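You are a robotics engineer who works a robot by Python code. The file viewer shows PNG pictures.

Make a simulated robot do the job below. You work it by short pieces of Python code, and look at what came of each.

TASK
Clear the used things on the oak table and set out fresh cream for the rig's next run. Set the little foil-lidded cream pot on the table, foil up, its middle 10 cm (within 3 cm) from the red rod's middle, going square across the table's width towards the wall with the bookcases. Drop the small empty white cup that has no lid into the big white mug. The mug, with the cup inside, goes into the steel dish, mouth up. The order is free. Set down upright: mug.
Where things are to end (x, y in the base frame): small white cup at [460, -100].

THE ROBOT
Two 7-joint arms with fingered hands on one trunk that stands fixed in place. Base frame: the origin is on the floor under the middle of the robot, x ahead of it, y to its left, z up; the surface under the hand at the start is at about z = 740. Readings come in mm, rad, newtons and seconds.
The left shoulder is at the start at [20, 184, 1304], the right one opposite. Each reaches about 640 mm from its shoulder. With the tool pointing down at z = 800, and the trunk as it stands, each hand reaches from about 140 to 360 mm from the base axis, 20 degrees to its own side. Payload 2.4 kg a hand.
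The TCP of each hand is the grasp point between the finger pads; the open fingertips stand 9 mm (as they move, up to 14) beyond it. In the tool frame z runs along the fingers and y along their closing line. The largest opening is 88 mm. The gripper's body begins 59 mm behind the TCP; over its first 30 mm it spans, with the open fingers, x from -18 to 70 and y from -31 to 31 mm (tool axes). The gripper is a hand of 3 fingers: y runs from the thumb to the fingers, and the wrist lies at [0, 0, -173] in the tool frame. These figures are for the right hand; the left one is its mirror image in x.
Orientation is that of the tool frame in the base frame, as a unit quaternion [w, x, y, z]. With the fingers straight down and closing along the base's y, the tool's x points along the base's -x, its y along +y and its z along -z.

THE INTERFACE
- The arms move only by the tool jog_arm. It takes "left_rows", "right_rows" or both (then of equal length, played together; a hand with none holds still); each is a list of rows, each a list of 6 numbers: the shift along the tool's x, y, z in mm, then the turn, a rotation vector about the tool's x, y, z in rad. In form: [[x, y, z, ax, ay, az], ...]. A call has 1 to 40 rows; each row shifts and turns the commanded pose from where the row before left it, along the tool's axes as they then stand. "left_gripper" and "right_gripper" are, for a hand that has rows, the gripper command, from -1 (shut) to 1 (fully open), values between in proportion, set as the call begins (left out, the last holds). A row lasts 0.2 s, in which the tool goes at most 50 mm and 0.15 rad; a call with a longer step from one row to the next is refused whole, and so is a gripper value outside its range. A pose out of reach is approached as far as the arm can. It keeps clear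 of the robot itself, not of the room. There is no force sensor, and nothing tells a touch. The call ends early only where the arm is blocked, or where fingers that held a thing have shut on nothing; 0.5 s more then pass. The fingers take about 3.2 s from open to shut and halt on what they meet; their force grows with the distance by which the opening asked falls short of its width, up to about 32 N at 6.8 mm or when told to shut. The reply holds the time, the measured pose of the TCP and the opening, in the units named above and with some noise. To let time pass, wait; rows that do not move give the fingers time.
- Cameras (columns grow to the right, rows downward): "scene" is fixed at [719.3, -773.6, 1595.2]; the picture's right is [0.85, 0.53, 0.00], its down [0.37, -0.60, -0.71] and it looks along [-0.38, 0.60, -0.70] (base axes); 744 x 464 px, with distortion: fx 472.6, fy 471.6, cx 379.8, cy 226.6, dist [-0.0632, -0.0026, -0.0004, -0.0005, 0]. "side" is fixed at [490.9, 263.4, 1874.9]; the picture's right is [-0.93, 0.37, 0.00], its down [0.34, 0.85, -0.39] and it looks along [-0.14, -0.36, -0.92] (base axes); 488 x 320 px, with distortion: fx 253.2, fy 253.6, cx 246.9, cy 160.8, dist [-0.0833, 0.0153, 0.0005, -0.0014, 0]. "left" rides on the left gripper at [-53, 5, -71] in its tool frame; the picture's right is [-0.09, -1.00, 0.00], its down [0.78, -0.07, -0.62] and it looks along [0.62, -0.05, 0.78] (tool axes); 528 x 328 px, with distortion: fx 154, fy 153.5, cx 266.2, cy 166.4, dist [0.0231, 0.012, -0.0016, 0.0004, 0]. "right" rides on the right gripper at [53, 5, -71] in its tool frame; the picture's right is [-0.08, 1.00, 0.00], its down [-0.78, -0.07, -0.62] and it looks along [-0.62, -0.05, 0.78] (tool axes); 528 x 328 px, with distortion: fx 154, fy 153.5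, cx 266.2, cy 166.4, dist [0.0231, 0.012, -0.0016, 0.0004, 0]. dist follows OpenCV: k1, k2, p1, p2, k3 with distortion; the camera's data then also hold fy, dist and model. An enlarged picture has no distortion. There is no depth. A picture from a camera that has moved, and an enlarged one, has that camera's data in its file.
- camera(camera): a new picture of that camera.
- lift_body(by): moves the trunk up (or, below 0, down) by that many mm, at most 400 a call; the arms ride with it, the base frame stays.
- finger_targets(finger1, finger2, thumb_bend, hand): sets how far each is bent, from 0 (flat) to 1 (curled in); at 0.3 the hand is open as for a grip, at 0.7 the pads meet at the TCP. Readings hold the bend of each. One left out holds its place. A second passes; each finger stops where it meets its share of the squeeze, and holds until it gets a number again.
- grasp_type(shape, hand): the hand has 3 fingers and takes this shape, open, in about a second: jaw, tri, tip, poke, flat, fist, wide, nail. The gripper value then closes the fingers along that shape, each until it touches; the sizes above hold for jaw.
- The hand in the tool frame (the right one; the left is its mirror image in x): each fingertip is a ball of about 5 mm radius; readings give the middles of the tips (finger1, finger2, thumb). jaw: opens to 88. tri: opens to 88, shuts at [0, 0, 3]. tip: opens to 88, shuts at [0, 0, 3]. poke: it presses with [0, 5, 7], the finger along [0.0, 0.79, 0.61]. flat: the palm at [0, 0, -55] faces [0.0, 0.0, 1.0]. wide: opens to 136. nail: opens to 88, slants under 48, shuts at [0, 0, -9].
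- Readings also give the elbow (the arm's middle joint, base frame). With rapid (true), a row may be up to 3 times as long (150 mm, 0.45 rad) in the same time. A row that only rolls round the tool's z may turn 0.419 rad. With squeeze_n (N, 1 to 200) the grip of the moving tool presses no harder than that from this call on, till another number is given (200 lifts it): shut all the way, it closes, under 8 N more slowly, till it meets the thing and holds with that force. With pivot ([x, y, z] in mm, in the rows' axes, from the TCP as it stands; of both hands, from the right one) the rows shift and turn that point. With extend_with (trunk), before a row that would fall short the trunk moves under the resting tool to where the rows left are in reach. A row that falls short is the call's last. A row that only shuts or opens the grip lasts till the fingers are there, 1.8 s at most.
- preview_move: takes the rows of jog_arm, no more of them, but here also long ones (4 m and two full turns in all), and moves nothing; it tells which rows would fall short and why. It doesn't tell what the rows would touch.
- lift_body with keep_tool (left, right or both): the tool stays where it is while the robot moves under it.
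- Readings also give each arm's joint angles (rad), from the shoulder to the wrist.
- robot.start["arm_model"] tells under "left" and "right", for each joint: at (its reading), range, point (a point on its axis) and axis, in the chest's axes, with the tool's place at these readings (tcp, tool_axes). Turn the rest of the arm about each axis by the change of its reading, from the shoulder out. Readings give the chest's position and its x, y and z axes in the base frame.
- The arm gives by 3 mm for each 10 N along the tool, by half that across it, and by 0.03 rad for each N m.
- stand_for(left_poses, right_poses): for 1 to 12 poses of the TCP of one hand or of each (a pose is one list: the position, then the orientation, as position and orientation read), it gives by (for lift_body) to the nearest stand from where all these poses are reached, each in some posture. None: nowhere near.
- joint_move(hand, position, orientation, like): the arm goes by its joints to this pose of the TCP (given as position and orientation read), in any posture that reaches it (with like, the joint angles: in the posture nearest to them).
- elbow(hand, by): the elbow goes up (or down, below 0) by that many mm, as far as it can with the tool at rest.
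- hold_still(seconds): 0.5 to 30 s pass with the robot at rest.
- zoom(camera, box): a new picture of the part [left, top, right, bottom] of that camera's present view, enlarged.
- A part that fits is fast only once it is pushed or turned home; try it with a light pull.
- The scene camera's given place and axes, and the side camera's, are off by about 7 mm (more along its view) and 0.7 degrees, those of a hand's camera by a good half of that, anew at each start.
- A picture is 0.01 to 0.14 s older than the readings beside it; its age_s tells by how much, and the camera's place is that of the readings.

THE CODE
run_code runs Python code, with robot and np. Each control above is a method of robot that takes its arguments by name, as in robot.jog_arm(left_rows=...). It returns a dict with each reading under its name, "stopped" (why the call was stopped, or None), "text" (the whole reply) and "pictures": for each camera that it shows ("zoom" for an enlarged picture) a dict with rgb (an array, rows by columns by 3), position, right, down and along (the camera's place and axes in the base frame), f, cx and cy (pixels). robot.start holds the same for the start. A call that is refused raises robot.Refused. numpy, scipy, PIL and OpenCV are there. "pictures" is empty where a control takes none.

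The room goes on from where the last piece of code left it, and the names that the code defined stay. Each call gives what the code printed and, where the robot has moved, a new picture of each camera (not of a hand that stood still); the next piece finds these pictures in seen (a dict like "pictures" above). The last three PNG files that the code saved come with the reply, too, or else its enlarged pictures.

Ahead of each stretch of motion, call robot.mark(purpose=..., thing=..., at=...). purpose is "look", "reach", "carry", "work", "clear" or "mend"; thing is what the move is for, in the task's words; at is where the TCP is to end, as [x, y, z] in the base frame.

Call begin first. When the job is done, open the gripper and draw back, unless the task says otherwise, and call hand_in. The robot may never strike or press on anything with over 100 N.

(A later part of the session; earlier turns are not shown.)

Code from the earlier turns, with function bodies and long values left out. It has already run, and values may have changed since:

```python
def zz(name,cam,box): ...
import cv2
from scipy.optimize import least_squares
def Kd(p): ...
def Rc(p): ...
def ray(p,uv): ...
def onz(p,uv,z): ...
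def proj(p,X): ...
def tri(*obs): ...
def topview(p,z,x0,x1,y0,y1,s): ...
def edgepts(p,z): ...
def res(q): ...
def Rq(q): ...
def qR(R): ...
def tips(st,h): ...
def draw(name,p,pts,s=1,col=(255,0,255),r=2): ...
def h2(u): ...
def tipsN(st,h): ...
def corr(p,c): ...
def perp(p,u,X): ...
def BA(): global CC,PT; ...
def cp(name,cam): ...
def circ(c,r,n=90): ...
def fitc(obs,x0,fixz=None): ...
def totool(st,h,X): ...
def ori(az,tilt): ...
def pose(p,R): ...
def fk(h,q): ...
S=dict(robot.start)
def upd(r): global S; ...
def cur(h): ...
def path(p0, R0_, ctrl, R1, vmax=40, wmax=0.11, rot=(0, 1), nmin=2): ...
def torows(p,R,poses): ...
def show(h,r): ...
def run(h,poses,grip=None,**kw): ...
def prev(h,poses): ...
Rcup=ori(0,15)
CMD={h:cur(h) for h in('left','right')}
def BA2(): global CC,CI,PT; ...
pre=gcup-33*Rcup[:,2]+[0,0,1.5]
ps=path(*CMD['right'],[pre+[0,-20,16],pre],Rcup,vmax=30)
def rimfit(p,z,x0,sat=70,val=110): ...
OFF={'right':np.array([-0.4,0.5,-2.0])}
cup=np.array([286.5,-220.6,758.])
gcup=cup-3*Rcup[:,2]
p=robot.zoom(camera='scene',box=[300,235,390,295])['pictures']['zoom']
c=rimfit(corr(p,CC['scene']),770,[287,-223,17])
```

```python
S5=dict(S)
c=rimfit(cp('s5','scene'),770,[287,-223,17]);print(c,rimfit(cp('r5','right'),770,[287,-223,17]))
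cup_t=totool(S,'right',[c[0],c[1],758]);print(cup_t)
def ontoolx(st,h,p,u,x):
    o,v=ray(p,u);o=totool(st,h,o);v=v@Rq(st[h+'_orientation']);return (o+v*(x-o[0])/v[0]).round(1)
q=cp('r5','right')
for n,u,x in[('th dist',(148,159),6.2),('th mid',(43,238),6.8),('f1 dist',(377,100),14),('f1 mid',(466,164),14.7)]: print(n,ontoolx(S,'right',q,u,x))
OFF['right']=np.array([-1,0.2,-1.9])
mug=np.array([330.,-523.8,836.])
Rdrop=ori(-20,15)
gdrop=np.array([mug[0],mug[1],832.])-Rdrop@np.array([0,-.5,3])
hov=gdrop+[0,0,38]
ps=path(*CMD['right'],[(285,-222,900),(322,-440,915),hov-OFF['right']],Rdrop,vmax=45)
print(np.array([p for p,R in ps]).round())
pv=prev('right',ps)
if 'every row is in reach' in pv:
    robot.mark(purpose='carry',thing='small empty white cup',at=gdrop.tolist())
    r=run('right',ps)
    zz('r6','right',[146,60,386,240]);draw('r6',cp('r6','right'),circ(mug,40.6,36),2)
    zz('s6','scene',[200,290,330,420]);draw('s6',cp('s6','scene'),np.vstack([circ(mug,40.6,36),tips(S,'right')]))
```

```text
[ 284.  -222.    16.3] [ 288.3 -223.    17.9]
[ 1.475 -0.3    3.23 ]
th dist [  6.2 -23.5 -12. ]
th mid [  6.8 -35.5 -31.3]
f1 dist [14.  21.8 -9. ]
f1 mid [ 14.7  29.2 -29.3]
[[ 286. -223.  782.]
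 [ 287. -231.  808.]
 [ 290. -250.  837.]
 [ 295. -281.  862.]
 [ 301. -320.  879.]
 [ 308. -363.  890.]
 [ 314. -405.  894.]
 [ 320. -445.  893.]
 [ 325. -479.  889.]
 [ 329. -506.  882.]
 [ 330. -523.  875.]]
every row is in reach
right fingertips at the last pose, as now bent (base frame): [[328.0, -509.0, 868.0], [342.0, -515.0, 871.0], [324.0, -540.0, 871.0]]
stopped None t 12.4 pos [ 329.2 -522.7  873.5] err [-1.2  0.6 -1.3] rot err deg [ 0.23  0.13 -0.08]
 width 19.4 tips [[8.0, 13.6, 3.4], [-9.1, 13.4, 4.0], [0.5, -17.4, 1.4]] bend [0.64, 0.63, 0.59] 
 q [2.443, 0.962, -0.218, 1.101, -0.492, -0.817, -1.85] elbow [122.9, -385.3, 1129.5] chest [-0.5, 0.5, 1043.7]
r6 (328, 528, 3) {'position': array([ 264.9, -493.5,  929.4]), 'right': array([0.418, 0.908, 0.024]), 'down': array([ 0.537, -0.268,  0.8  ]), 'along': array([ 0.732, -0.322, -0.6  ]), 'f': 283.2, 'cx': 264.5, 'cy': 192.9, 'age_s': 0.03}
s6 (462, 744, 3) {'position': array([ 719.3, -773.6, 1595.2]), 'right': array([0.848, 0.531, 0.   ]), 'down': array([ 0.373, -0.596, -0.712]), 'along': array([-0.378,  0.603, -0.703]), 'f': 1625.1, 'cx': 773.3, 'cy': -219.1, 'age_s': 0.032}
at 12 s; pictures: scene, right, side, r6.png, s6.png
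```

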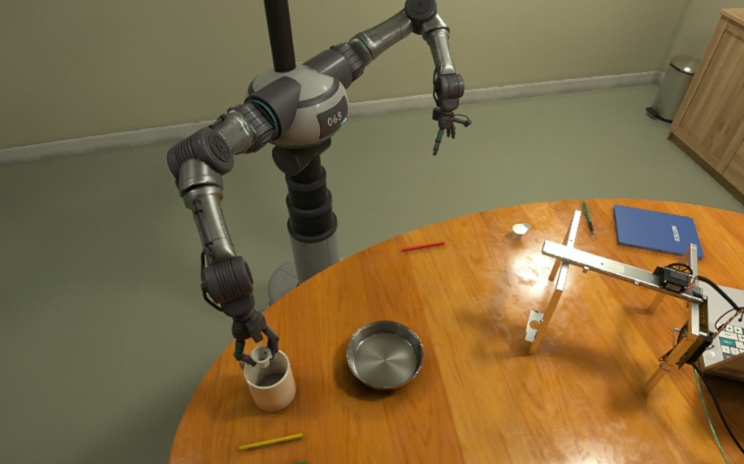

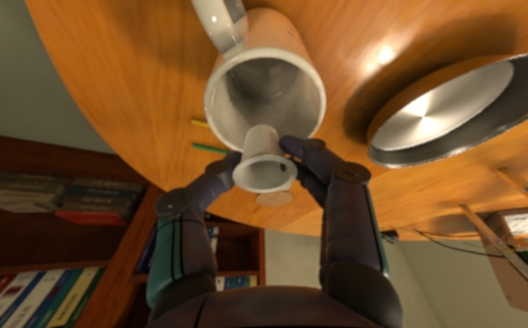

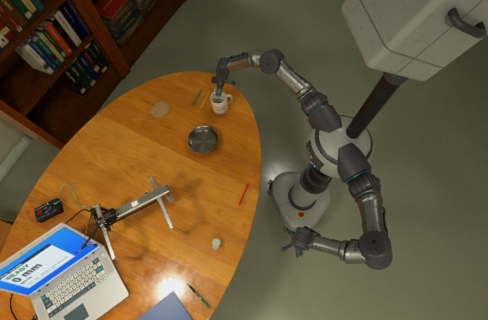

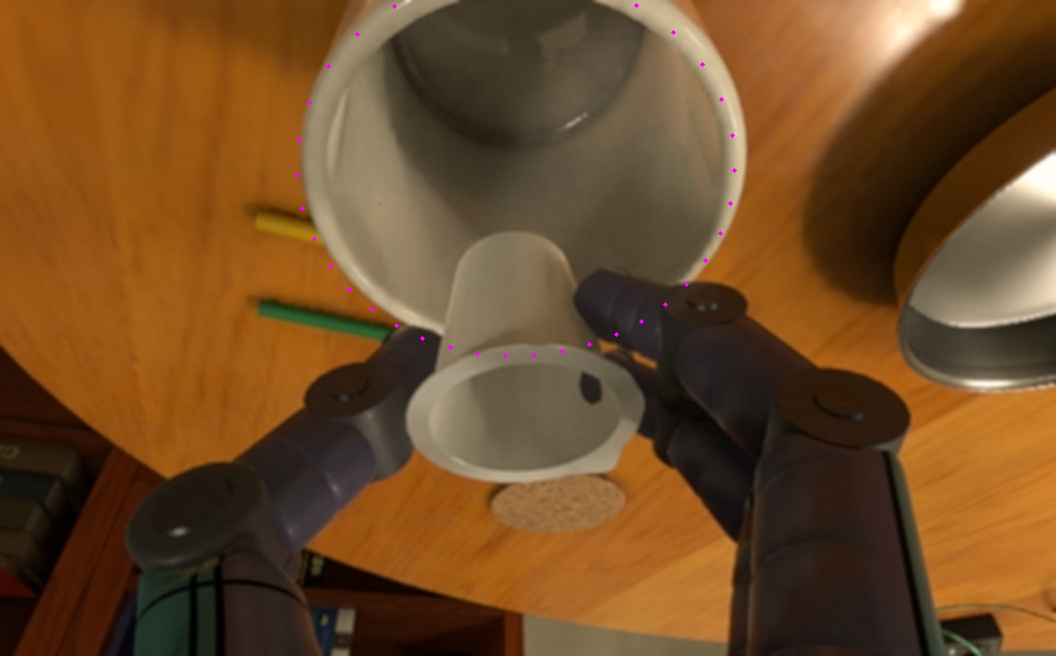

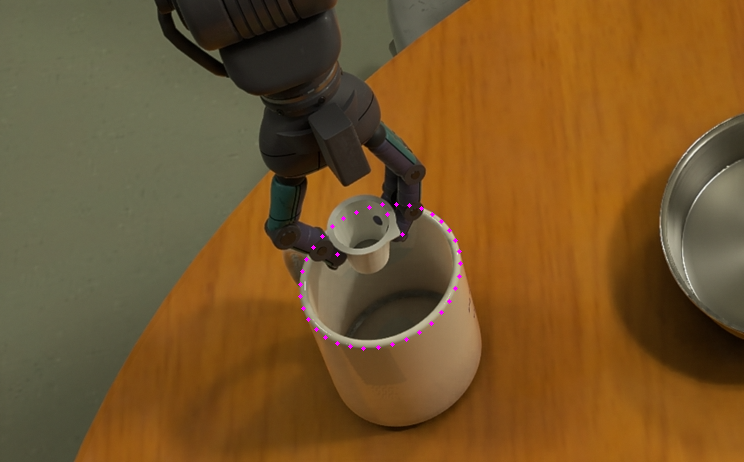

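```python
P6=dict(seen)
print(fitc([(cp('r6','right'),[h2(u) for u in[(302,160),(330,60),(745,150),(710,50),(330,255),(400,320),(715,255)]]),(corr(P6['right'],CC['right']),[(265,47.5)]),(cp('s_mug','scene'),[(244,215),(375,91),(474,175),(340,299),(275,139),(440,111),(440,256),(275,277)])],[330,-524,836,41]))
mug=np.array([329.8,-523.,836.])
gdrop=np.array([mug[0],mug[1],832.])-Rdrop@np.array([0,-.5,3])
r=run('right',path(*CMD['right'],[gdrop-OFF['right']],Rdrop,vmax=17))
robot.mark(purpose='clear',thing='small empty white cup',at=gdrop.tolist())
r=run('right',[CMD['right']],grip=-0.05)
zz('r7','right',[126,50,406,250]);zz('s7','scene',[220,320,320,420]);
```

```text
(array([ 329.7, -522.5,  834.9,   41. ]), 0.39)
stopped None t 13.4 pos [ 329.7 -522.5  834.5] err [-0.5 -0.  -2.3] rot err deg [ 0.    0.17 -0.11]
 width 19.3 tips [[8.0, 13.6, 3.4], [-9.1, 13.4, 4.0], [0.5, -17.4, 1.4]] bend [0.63, 0.63, 0.59] 
 q [2.279, 1.0, -0.127, 1.068, -0.475, -0.737, -1.871] elbow [134.7, -390.6, 1106.0] chest [-0.4, 0.4, 1043.7]
stopped None t 14.7 pos [ 329.8 -522.4  834.9] err [-0.4  0.1 -1.9] rot err deg [-0.02  0.06 -0.11]
 width 41.7 tips [[8.4, 25.8, 4.4], [-7.6, 26.4, 2.5], [0.2, -27.3, 2.9]] bend [0.52, 0.51, 0.51] 
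 q [2.281, 0.998, -0.127, 1.07, -0.475, -0.737, -1.871] elbow [134.7, -390.6, 1106.0] chest [-0.5, 0.4, 1043.7]
r7 (328, 528, 3) {'position': array([ 266.6, -494.8,  891.2]), 'right': array([0.417, 0.909, 0.02 ]), 'down': array([ 0.537, -0.264,  0.801]), 'along': array([ 0.734, -0.323, -0.598]), 'f': 255.4, 'cx': 264.4, 'cy': 189.9, 'age_s': 0.022}
s7 (462, 744, 3) {'position': array([ 719.3, -773.6, 1595.2]), 'right': array([0.848, 0.531, 0.   ]), 'down': array([ 0.373, -0.596, -0.712]), 'along': array([-0.378,  0.603, -0.703]), 'f': 2107.3, 'cx': 868.6, 'cy': -419.2, 'age_s': 0.023}
at 15 s; pictures: scene, right, side, r7.png, s7.png
```

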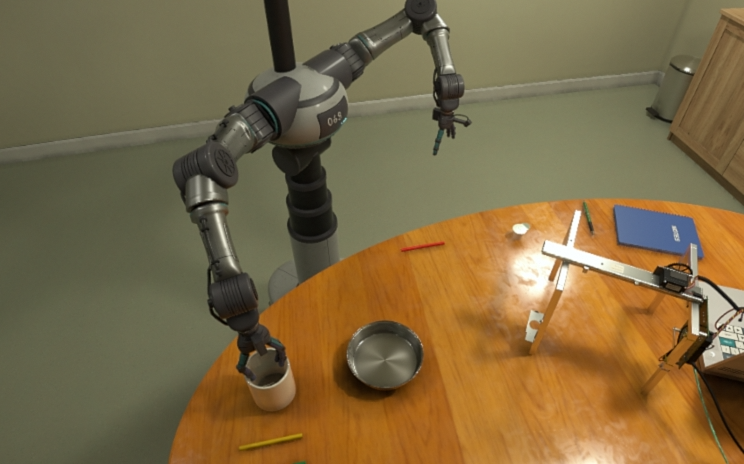

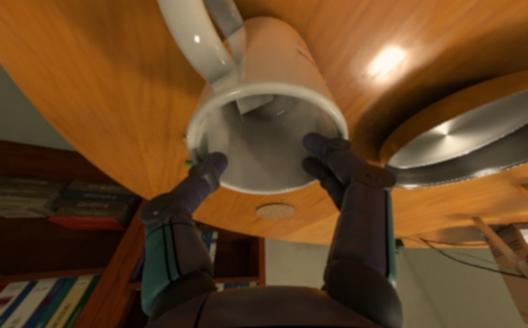

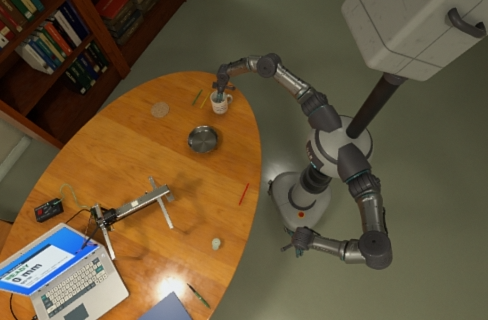

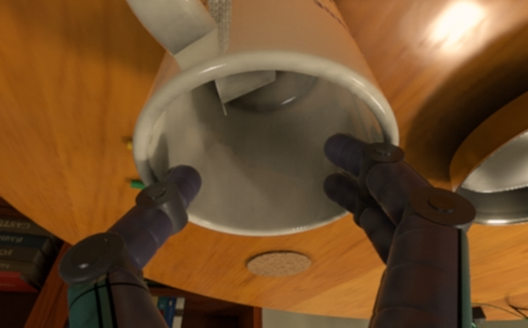

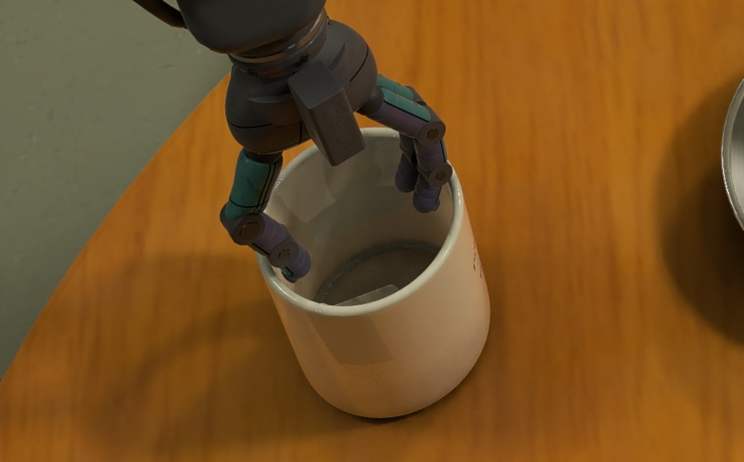

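```python
mug=np.array([329.8,-522.8,835.])
Rmug=ori(-20,21)
gmug=mug+7*Rmug[:,2]
robot.mark(purpose='reach',thing='big white mug',at=gmug.tolist())
hov=np.array([328.5,-522.3,855])
r=run('right',path(*CMD['right'],[hov-OFF['right']],Rmug,vmax=17))
r=upd(robot.grasp_type(shape='wide',hand='right'));show('right',r)
zz('s8','scene',[210,305,330,420]);
```

```text
stopped None t 15.5 pos [ 329.  -523.8  855. ] err [-0.5 -1.3 -1.9] rot err deg [-0.    0.18 -0.03]
 width 42.0 tips [[7.5, 25.9, 4.6], [-7.6, 26.4, 2.5], [0.2, -27.3, 2.9]] bend [0.51, 0.51, 0.51] 
 q [2.503, 1.009, -0.276, 1.229, -0.525, -0.609, -1.841] elbow [112.6, -389.3, 1125.4] chest [-0.6, 0.4, 1043.7]
stopped None t 16.4 pos [ 329.2 -523.7  855. ] err [-0.3 -1.2 -1.9] rot err deg [0.11 0.28 0.1 ]
 width 135.3 tips [[7.2, 72.0, -12.0], [-7.7, 71.6, -11.2], [-0.5, -71.9, -13.0]] bend [0.0, 0.0, 0.21] 
 q [2.501, 1.007, -0.274, 1.227, -0.524, -0.611, -1.843] elbow [112.6, -389.3, 1125.4] chest [-0.5, 0.4, 1043.7]
s8 (462, 744, 3) {'position': array([ 719.3, -773.6, 1595.2]), 'right': array([0.848, 0.531, 0.   ]), 'down': array([ 0.373, -0.596, -0.712]), 'along': array([-0.378,  0.603, -0.703]), 'f': 1833.0, 'cx': 804.5, 'cy': -305.6, 'age_s': 0.029}
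at 16 s; pictures: scene, right, side, s8.png
```

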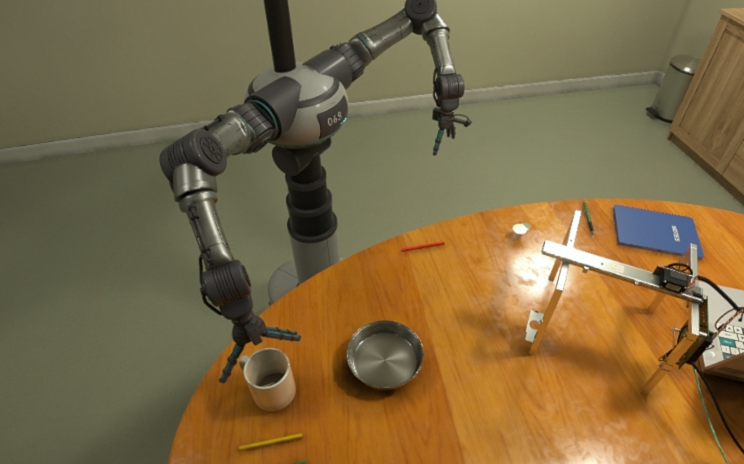

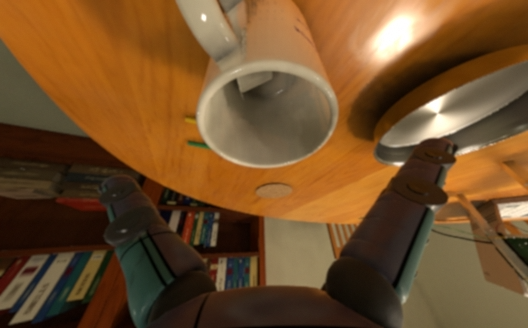

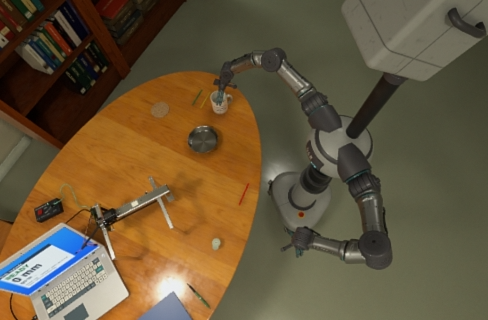

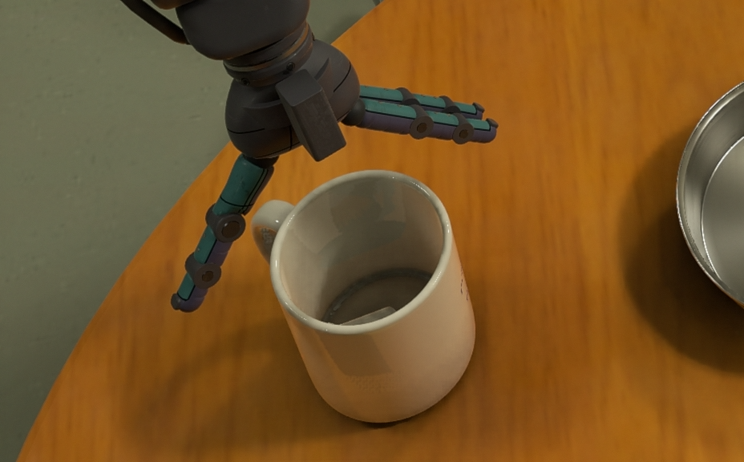

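```python
OFF['right']=np.array([-0.6,-0.2,-1.9])
r=run('right',path(*CMD['right'],[gmug-OFF['right']],Rmug,vmax=11),grip=0.47,squeeze_n=20)
zz('r9','right',[106,70,426,300]);draw('r9',cp('r9','right'),np.vstack([circ(mug,41,36),tips(S,'right')]),2)
zz('s9','scene',[220,320,320,420]);draw('s9',cp('s9','scene'),np.vstack([circ(mug,41,36),tips(S,'right')]),1)
```

```text
stopped None t 17.7 pos [ 332.1 -524.4  827.9] err [-0.7 -0.9 -2.5] rot err deg [0.11 0.28 0.1 ]
 width 108.6 tips [[7.3, 55.3, -0.1], [-7.8, 71.7, -13.2], [0.0, -58.5, -1.8]] bend [0.2, 0.0, 0.15] 
 q [2.353, 1.04, -0.175, 1.182, -0.515, -0.564, -1.859] elbow [123.7, -396.1, 1106.0] chest [-0.5, 0.5, 1043.7]
r9 (328, 528, 3) {'position': array([ 264.3, -494.6,  875.5]), 'right': array([0.415, 0.909, 0.031]), 'down': array([ 0.456, -0.237,  0.858]), 'along': array([ 0.787, -0.342, -0.513]), 'f': 222.9, 'cx': 264.4, 'cy': 137.9, 'age_s': 0.037}
s9 (462, 744, 3) {'position': array([ 719.3, -773.6, 1595.2]), 'right': array([0.848, 0.531, 0.   ]), 'down': array([ 0.373, -0.596, -0.712]), 'along': array([-0.378,  0.603, -0.703]), 'f': 2107.3, 'cx': 868.6, 'cy': -419.2, 'age_s': 0.039}
at 18 s; pictures: scene, right, side, r9.png, s9.png
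```

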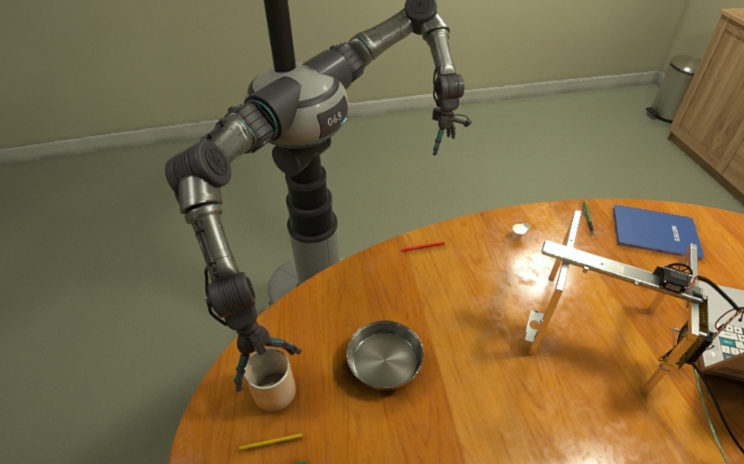

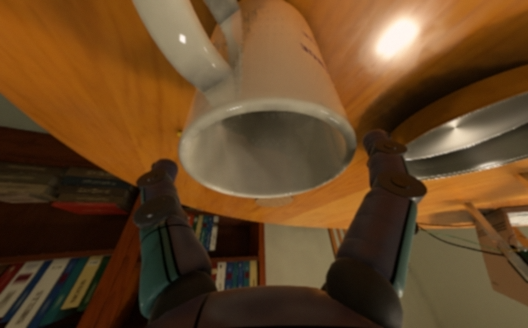

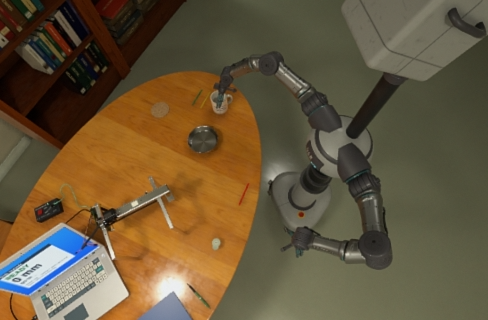

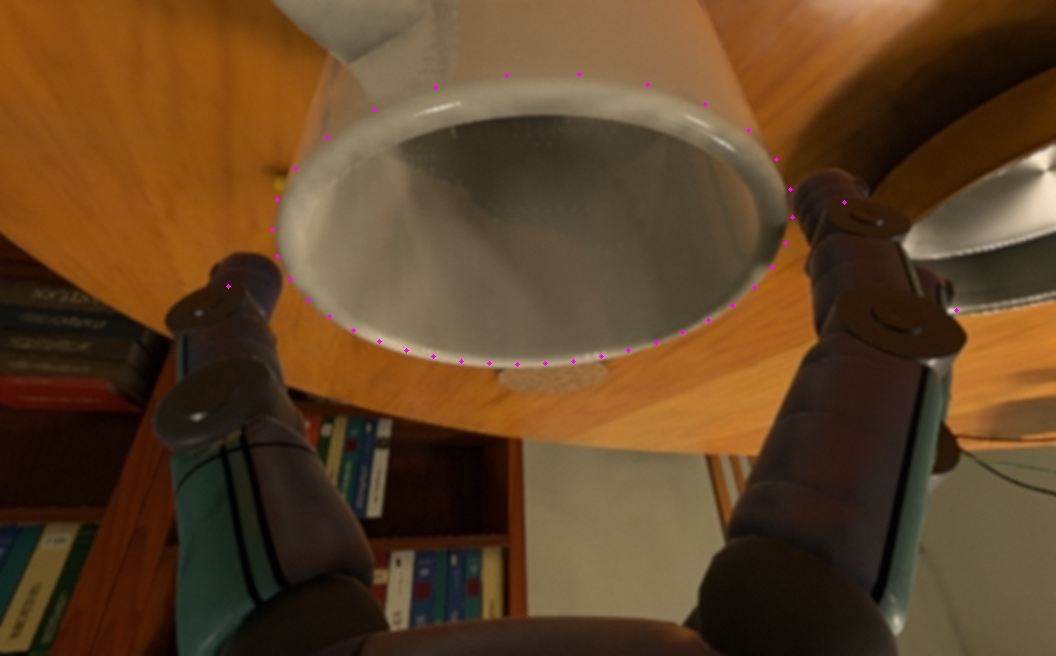

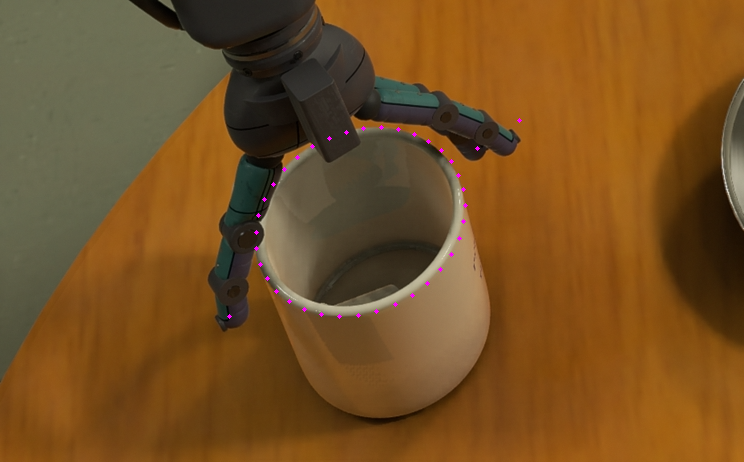

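```python
r=run('right',[CMD['right']],grip=-1,squeeze_n=20)
zz('r10','right',[106,70,426,300]);draw('r10',cp('r10','right'),np.vstack([circ(mug,41,36),tips(S,'right')]),2)
zz('s10','scene',[220,320,320,420]);draw('s10',cp('s10','scene'),np.vstack([circ(mug,41,36),tips(S,'right')]),1)
zz('d10','side',[195,75,250,120]);draw('d10',cp('d10','side'),np.vstack([circ(mug,41,36),tips(S,'right')]),2)
```

```text
stopped None t 20.4 pos [ 332.  -524.8  828.1] err [-0.8 -1.3 -2.3] rot err deg [0.11 0.28 0.1 ]
 width 75.7 tips [[8.9, 44.4, 2.7], [-8.8, 42.8, 3.9], [0.4, -41.7, 3.3]] bend [0.34, 0.36, 0.37] 
 q [2.354, 1.04, -0.175, 1.18, -0.515, -0.564, -1.859] elbow [123.7, -396.1, 1106.0] chest [-0.5, 0.3, 1043.7]
r10 (328, 528, 3) {'position': array([ 264.3, -495. ,  875.8]), 'right': array([0.415, 0.909, 0.03 ]), 'down': array([ 0.456, -0.237,  0.858]), 'along': array([ 0.787, -0.342, -0.513]), 'f': 222.9, 'cx': 264.4, 'cy': 137.9, 'age_s': 0.029}
s10 (462, 744, 3) {'position': array([ 719.3, -773.6, 1595.2]), 'right': array([0.848, 0.531, 0.   ]), 'down': array([ 0.373, -0.596, -0.712]), 'along': array([-0.378,  0.603, -0.703]), 'f': 2107.3, 'cx': 868.6, 'cy': -419.2, 'age_s': 0.03}
d10 (321, 488, 3) {'position': array([ 490.9,  263.4, 1874.9]), 'right': array([-0.929,  0.371,  0.   ]), 'down': array([ 0.341,  0.855, -0.391]), 'along': array([-0.145, -0.363, -0.921]), 'f': 1766.5, 'cx': 416.0, 'cy': 605.7, 'age_s': 0.026}
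at 20 s; pictures: scene, right, side, r10.png, s10.png, d10.png
```

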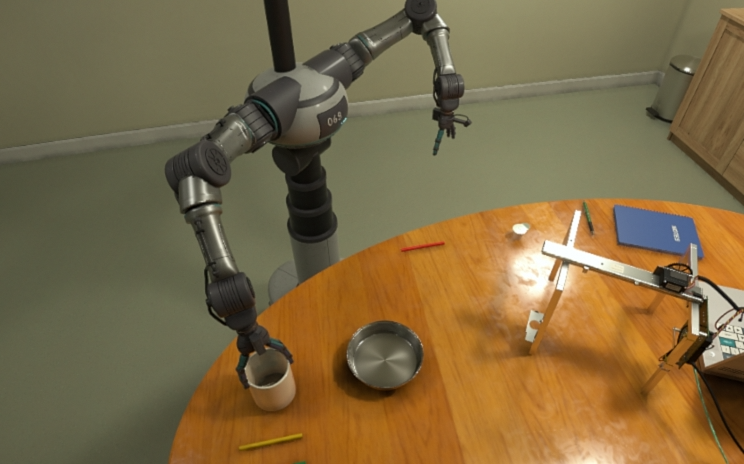

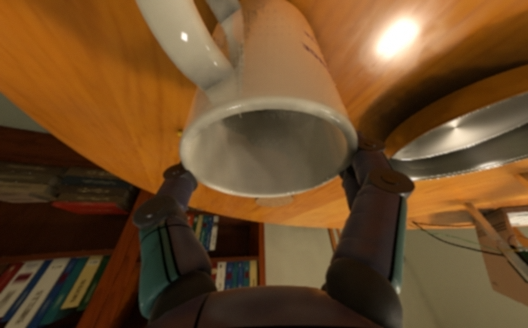

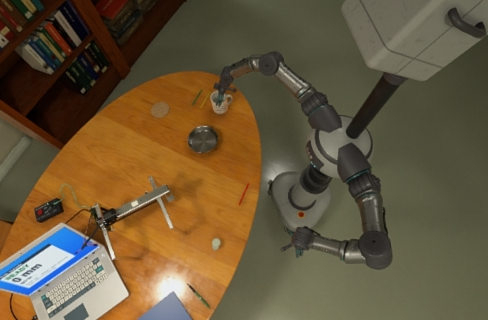

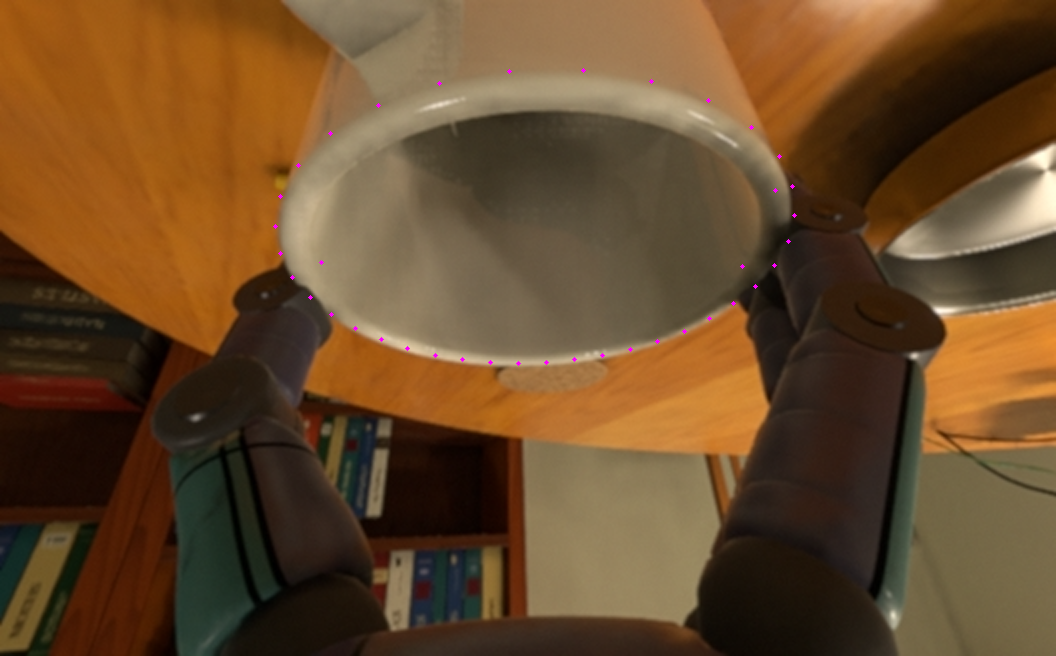

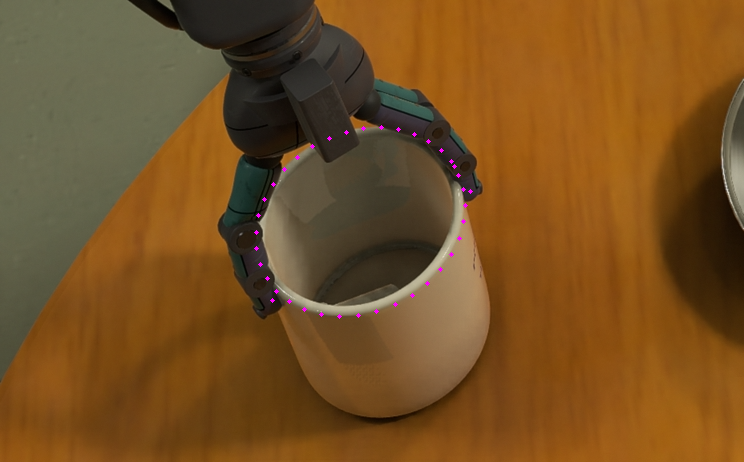

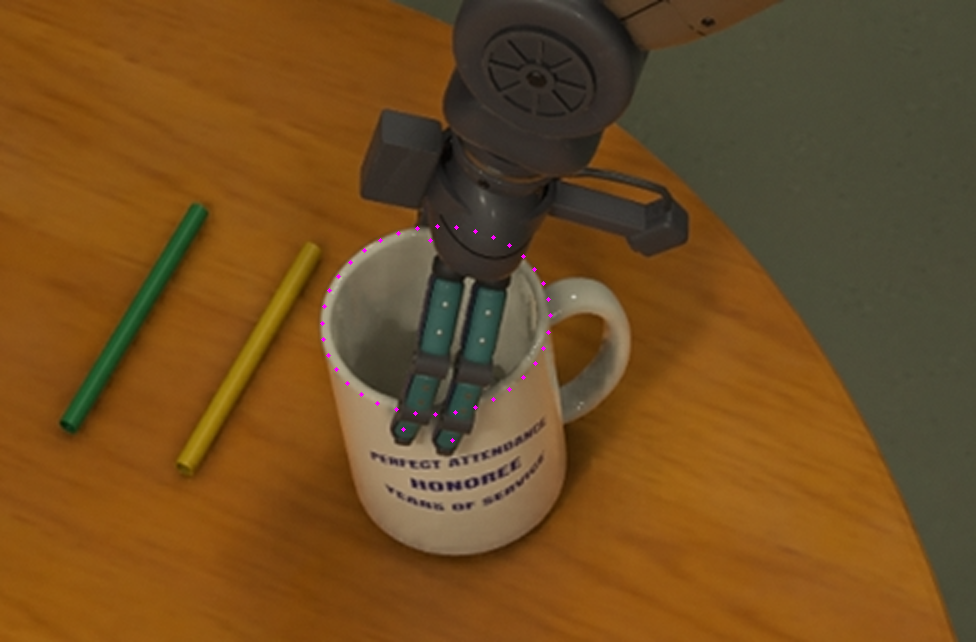

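```python
S10=dict(S)
n=np.array([-np.sin(np.radians(184)),np.cos(np.radians(184)),0])
for u in[(567,422),(585,414),(600,402),(622,370),(631,335),(610,290)]:
    o,v=ray(cp('d10','side'),h2(u));X=o+v*((mug-o)@n)/(v@n);print('handle r,h',np.linalg.norm(X[:2]-mug[:2]).round(1),(X[2]-740).round(1))
dish=np.array([476.8,-356.2,752.5])
pg=CMD['right'][0].copy()
pplace=pg+[dish[0]-mug[0]+1,dish[1]-mug[1],12.5]
robot.mark(purpose='carry',thing='big white mug',at=(pplace+OFF['right']).tolist())
r=run('right',path(*CMD['right'],[pg+[0,0,22]],Rmug,vmax=10))
zz('r11','right',[106,70,426,300]);draw('r11',cp('r11','right'),np.vstack([circ(mug+[0,0,22],41,36),tips(S,'right')]),2)
zz('s11','scene',[215,310,325,420]);draw('s11',cp('s11','scene'),np.vstack([circ(mug+[0,0,22],41,36),circ(mug+[0,0,22-91],41,36),tips(S,'right')]),1)
```

```text
handle r,h 44.5 5.2
handle r,h 52.2 5.6
handle r,h 58.8 9.2
handle r,h 69.0 23.3
handle r,h 73.9 42.0
handle r,h 67.3 72.7
stopped None t 21.4 pos [ 331.9 -524.   850.2] err [-0.9 -0.5 -2.2] rot err deg [ 0.02  0.29 -0.03]
 width 75.2 tips [[7.3, 45.2, 3.5], [-8.8, 42.8, 3.9], [0.4, -41.7, 3.3]] bend [0.34, 0.36, 0.37] 
 q [2.456, 1.014, -0.237, 1.204, -0.522, -0.607, -1.845] elbow [114.9, -390.3, 1119.3] chest [-0.4, 0.2, 1043.7]
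r11 (328, 528, 3) {'position': array([ 264.1, -493.2,  897.9]), 'right': array([0.417, 0.908, 0.03 ]), 'down': array([ 0.456, -0.237,  0.858]), 'along': array([ 0.787, -0.344, -0.513]), 'f': 222.9, 'cx': 264.4, 'cy': 137.9, 'age_s': 0.029}
s11 (462, 744, 3) {'position': array([ 719.3, -773.6, 1595.2]), 'right': array([0.848, 0.531, 0.   ]), 'down': array([ 0.373, -0.596, -0.712]), 'along': array([-0.378,  0.603, -0.703]), 'f': 1918.1, 'cx': 824.2, 'cy': -340.4, 'age_s': 0.03}
at 21 s; pictures: scene, right, side, r11.png, s11.png
```

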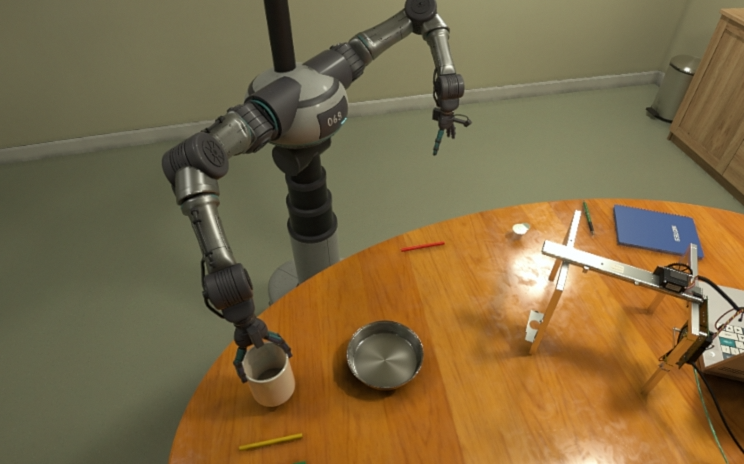

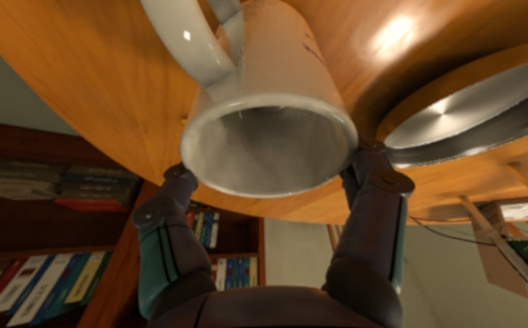

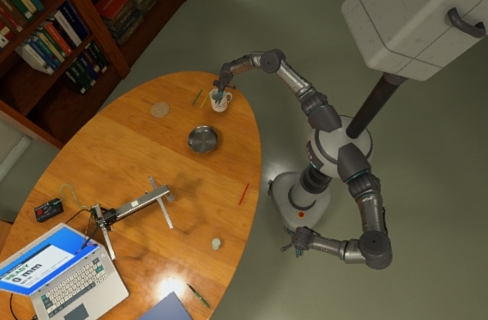

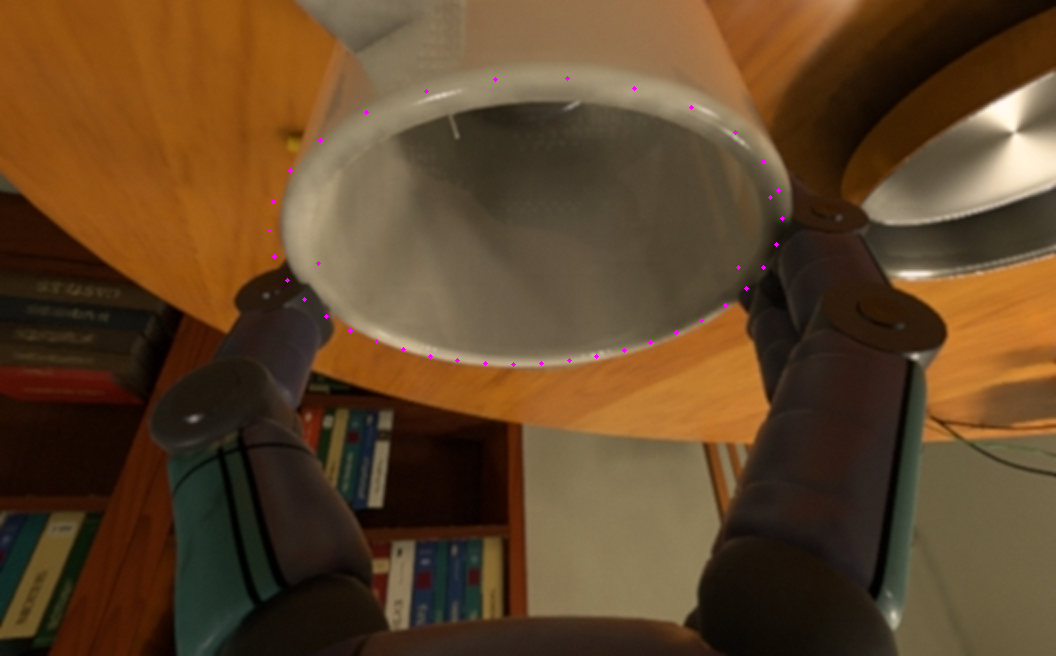

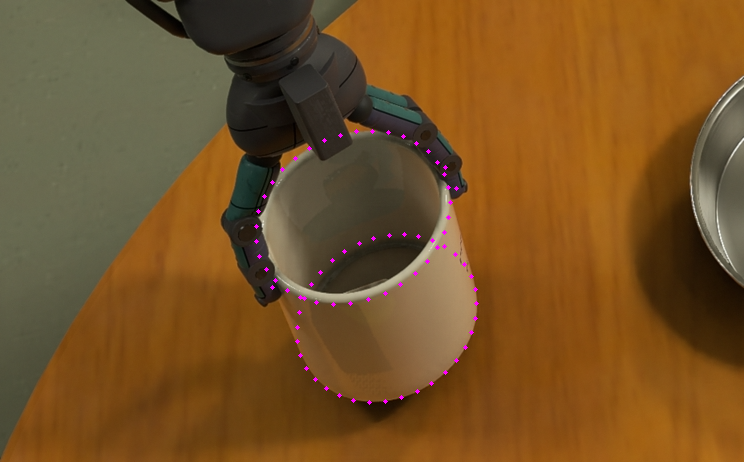

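```python
pplace=pg+[dish[0]-mug[0]+7,dish[1]-mug[1]+0.5,12.5]
hov=pplace+[0,0,40]
ps=path(*CMD['right'],[pg+[10,12,80],hov+[-40,-45,22],hov],Rmug,vmax=28)
print(np.array([p for p,R in ps]).round())
pv=prev('right',ps+[(pplace,Rmug)])
if 'every row is in reach' in pv:
    robot.mark(purpose='carry',thing='big white mug',at=(pplace+OFF['right']).tolist())
    r=run('right',ps)
    m=mug+np.array(S['right_position'])-S10['right_position']
    zz('s12','scene',[325,270,455,405]);draw('s12',cp('s12','scene'),np.vstack([circ(m,41,36),circ(m+[0,0,-91],41,36),circ([dish[0],dish[1],781],75,48)]),1,r=1)
    zz('d12','side',[170,100,235,160]);draw('d12',cp('d12','side'),np.vstack([circ(m,41,36),circ(m+[0,0,-91],41,36),circ([dish[0],dish[1],781],75,48)]),2)
```

```text
[[ 336. -520.  862.]
 [ 343. -512.  874.]
 [ 355. -499.  884.]
 [ 370. -483.  892.]
 [ 387. -465.  896.]
 [ 405. -445.  898.]
 [ 423. -426.  898.]
 [ 440. -408.  897.]
 [ 456. -391.  894.]
 [ 469. -376.  890.]
 [ 480. -364.  886.]
 [ 487. -356.  883.]]
every row is in reach
right fingertips at the last pose, as now bent (base frame): [[495.0, -312.0, 836.0], [509.0, -320.0, 840.0], [473.0, -397.0, 839.0]]
stopped None t 24.5 pos [ 484.9 -356.1  881.4] err [-1.9  0.3 -1.5] rot err deg [0.09 0.17 0.1 ]
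 width 74.7 tips [[7.3, 45.2, 3.5], [-8.8, 42.8, 3.9], [0.4, -41.7, 3.3]] bend [0.34, 0.36, 0.37] 
 q [2.051, 0.421, 0.052, 0.934, -0.328, -0.74, -1.414] elbow [226.3, -280.9, 1121.2] chest [-0.2, 0.4, 1043.7]
s12 (462, 744, 3) {'position': array([ 719.3, -773.6, 1595.2]), 'right': array([0.848, 0.531, 0.   ]), 'down': array([ 0.373, -0.596, -0.712]), 'along': array([-0.378,  0.603, -0.703]), 'f': 1589.1, 'cx': 336.9, 'cy': -146.5, 'age_s': 0.025}
d12 (321, 488, 3) {'position': array([ 490.9,  263.4, 1874.9]), 'right': array([-0.929,  0.371,  0.   ]), 'down': array([ 0.341,  0.855, -0.391]), 'along': array([-0.145, -0.363, -0.921]), 'f': 1340.6, 'cx': 481.4, 'cy': 325.2, 'age_s': 0.02}
at 25 s; pictures: scene, right, side, s12.png, d12.png
```

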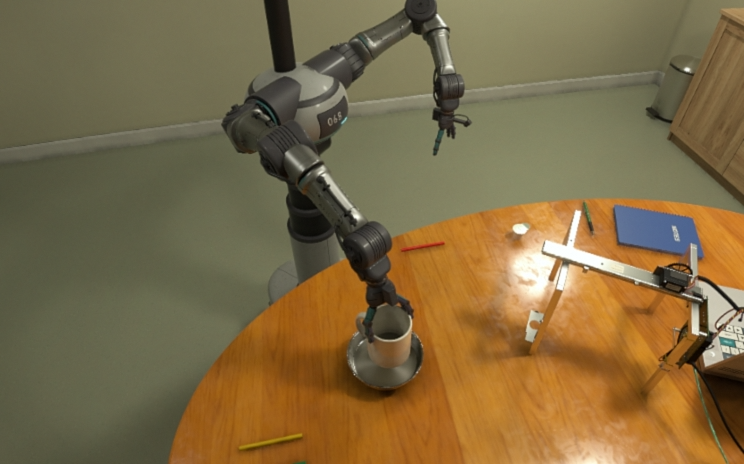

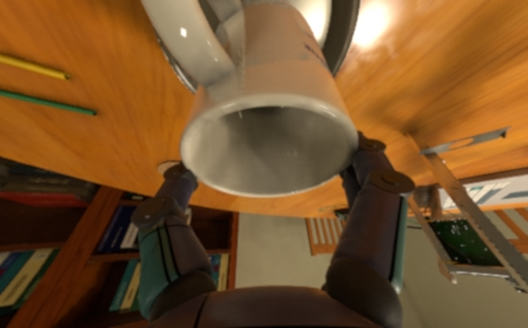

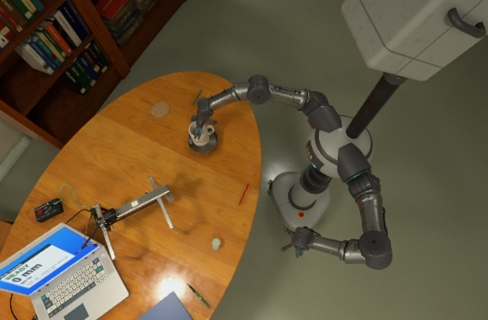

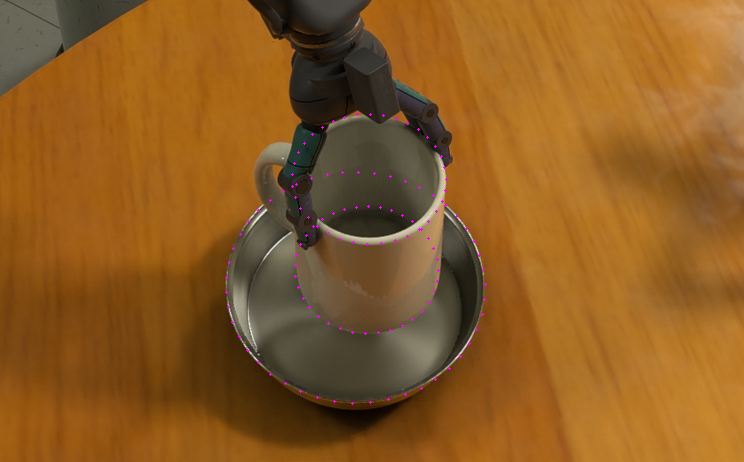

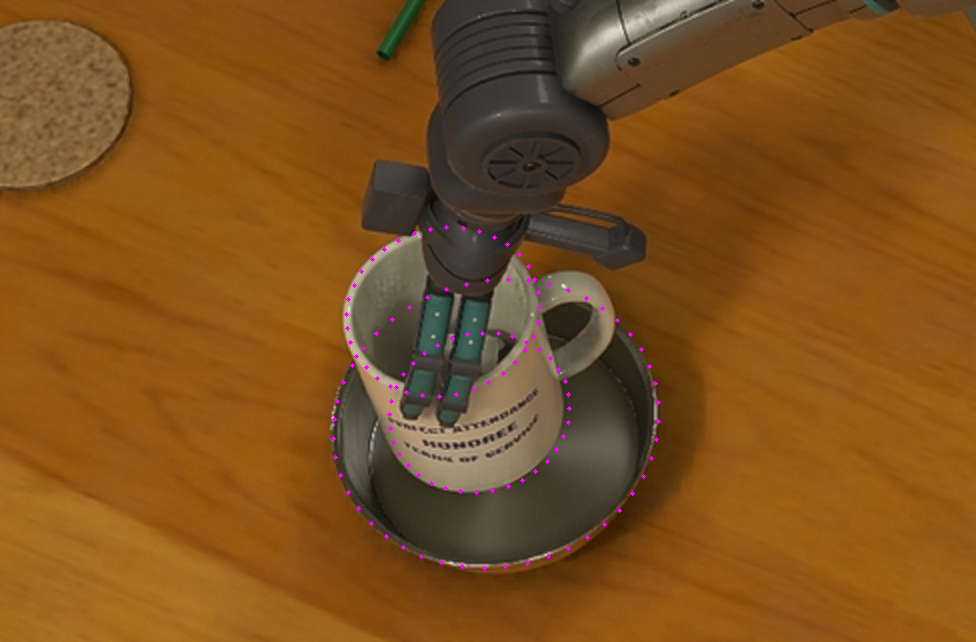

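```python
zz('r12','right',[106,0,426,230])
ps=[(pplace+[0,0,d],Rmug) for d in(32,22,13,7,3,1,0)]
r=run('right',ps)
zz('r13','right',[106,0,426,230])
m=mug+np.array(S['right_position'])-S10['right_position'];print(m)
zz('s13','scene',[325,280,455,405]);draw('s13',cp('s13','scene'),np.vstack([circ(m,41,36),circ(m+[0,0,-91],41,36),circ([dish[0],dish[1],781],75,48)]),1,r=1)
```

```text
r12 (328, 528, 3) {'position': array([ 416.6, -324.9,  928.6]), 'right': array([0.416, 0.909, 0.029]), 'down': array([ 0.457, -0.236,  0.857]), 'along': array([ 0.786, -0.343, -0.514]), 'f': 226.2, 'cx': 264.4, 'cy': 234.8, 'age_s': 0.023}
stopped None t 26.2 pos [ 486.3 -357.8  841.8] err [-0.5 -1.4 -1.1] rot err deg [0.09 0.17 0.1 ]
 width 74.7 tips [[7.3, 45.2, 3.5], [-8.8, 42.8, 3.9], [-0.5, -40.9, 2.8]] bend [0.34, 0.36, 0.37] 
 q [1.937, 0.426, 0.075, 0.902, -0.321, -0.665, -1.417] elbow [233.9, -279.6, 1096.2] chest [-0.4, 0.6, 1043.8]
r13 (328, 528, 3) {'position': array([ 416.2, -326.1,  890.4]), 'right': array([0.416, 0.909, 0.03 ]), 'down': array([ 0.456, -0.237,  0.858]), 'along': array([ 0.787, -0.343, -0.513]), 'f': 226.2, 'cx': 264.4, 'cy': 234.8, 'age_s': 0.029}
[ 484.1 -355.8  848.7]
s13 (462, 744, 3) {'position': array([ 719.3, -773.6, 1595.2]), 'right': array([0.848, 0.531, 0.   ]), 'down': array([ 0.373, -0.596, -0.712]), 'along': array([-0.378,  0.603, -0.703]), 'f': 1714.3, 'cx': 334.2, 'cy': -194.4, 'age_s': 0.031}
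at 26 s; pictures: scene, right, side, r12.png, r13.png, s13.png
```

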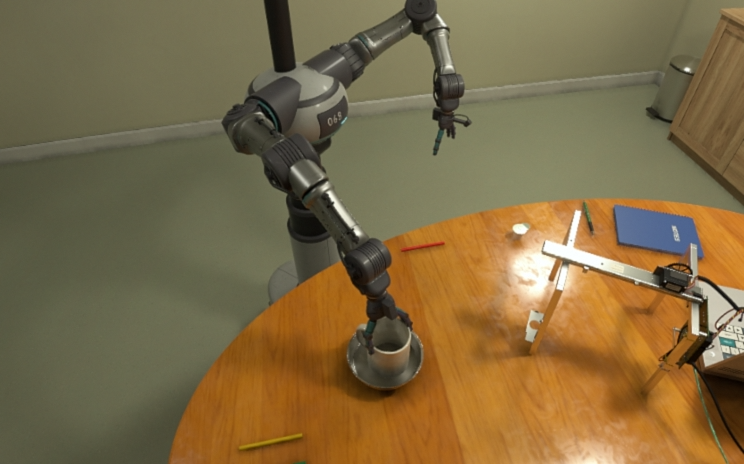

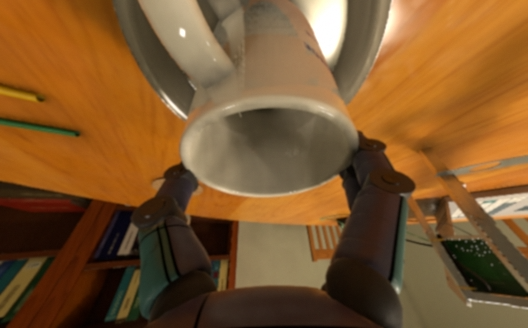

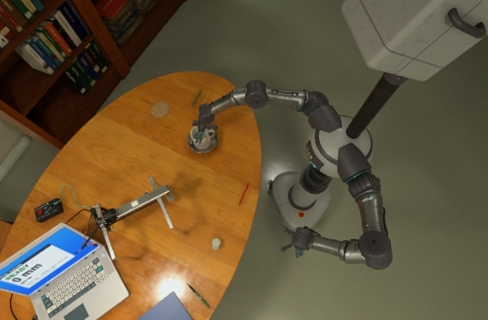

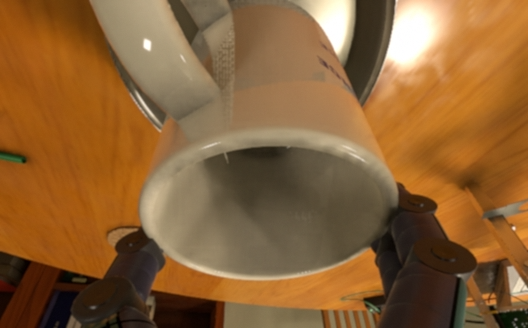

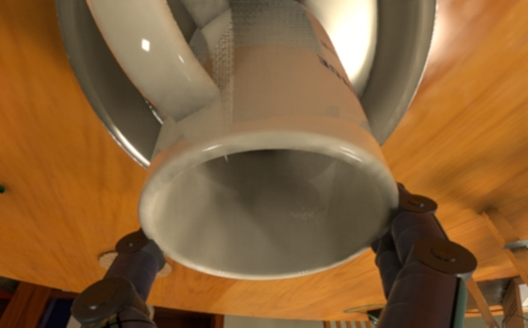

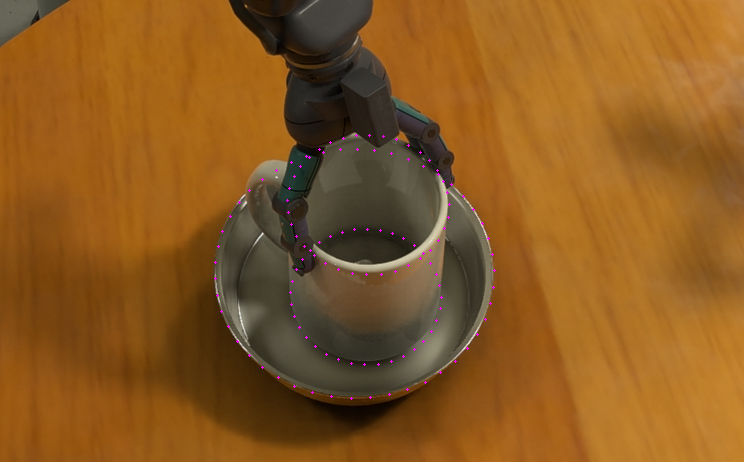

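```python
pback=np.array([375,-335,915.])
robot.mark(purpose='clear',thing='big white mug',at=pback.tolist())
r=run('right',[CMD['right']],grip=0.52)
t=np.array(S['right_fingertips'])
if np.abs(t[:,1]).min()>51:
    r=run('right',path(*CMD['right'],[pplace-70*Rmug[:,2],pback],Rmug,vmax=32))
zz('s14','scene',[325,290,455,405]);zz('d14','side',[175,105,230,160]);zz('s14p','scene',[490,208,550,253])
```

```text
stopped None t 28.0 pos [ 486.8 -356.4  841.4] err [ 0.  -0.  -1.5] rot err deg [0.09 0.17 0.1 ]
 width 103.8 tips [[7.7, 57.1, -1.3], [-8.1, 57.1, -0.1], [-0.2, -57.0, -2.2]] bend [0.19, 0.2, 0.12] 
 q [1.937, 0.428, 0.075, 0.906, -0.321, -0.661, -1.419] elbow [233.1, -281.8, 1098.9] chest [-0.4, 0.5, 1043.7]
stopped None t 29.7 pos [ 373.9 -335.8  914.2] err [-1.1 -0.8 -0.8] rot err deg [0.09 0.17 0.1 ]
 width 103.8 tips [[7.7, 57.1, -1.3], [-8.1, 57.1, -0.1], [-0.2, -57.0, -2.2]] bend [0.19, 0.2, 0.12] 
 q [2.616, 0.368, -0.237, 1.815, -0.431, -0.384, -1.278] elbow [155.8, -277.5, 1219.8] chest [-0.4, 0.5, 1043.7]
s14 (462, 744, 3) {'position': array([ 719.3, -773.6, 1595.2]), 'right': array([0.848, 0.531, 0.   ]), 'down': array([ 0.373, -0.596, -0.712]), 'along': array([-0.378,  0.603, -0.703]), 'f': 1861.0, 'cx': 331.0, 'cy': -250.6, 'age_s': 0.026}
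d14 (321, 488, 3) {'position': array([ 490.9,  263.4, 1874.9]), 'right': array([-0.929,  0.371,  0.   ]), 'down': array([ 0.341,  0.855, -0.391]), 'along': array([-0.145, -0.363, -0.921]), 'f': 1464.0, 'cx': 502.4, 'cy': 325.6, 'age_s': 0.022}
s14p (462, 744, 3) {'position': array([ 719.3, -773.6, 1595.2]), 'right': array([0.848, 0.531, 0.   ]), 'down': array([ 0.373, -0.596, -0.712]), 'along': array([-0.378,  0.603, -0.703]), 'f': 4795.4, 'cx': -1060.8, 'cy': 190.8, 'age_s': 0.026}
at 30 s; pictures: scene, right, side, s14.png, d14.png, s14p.png
```

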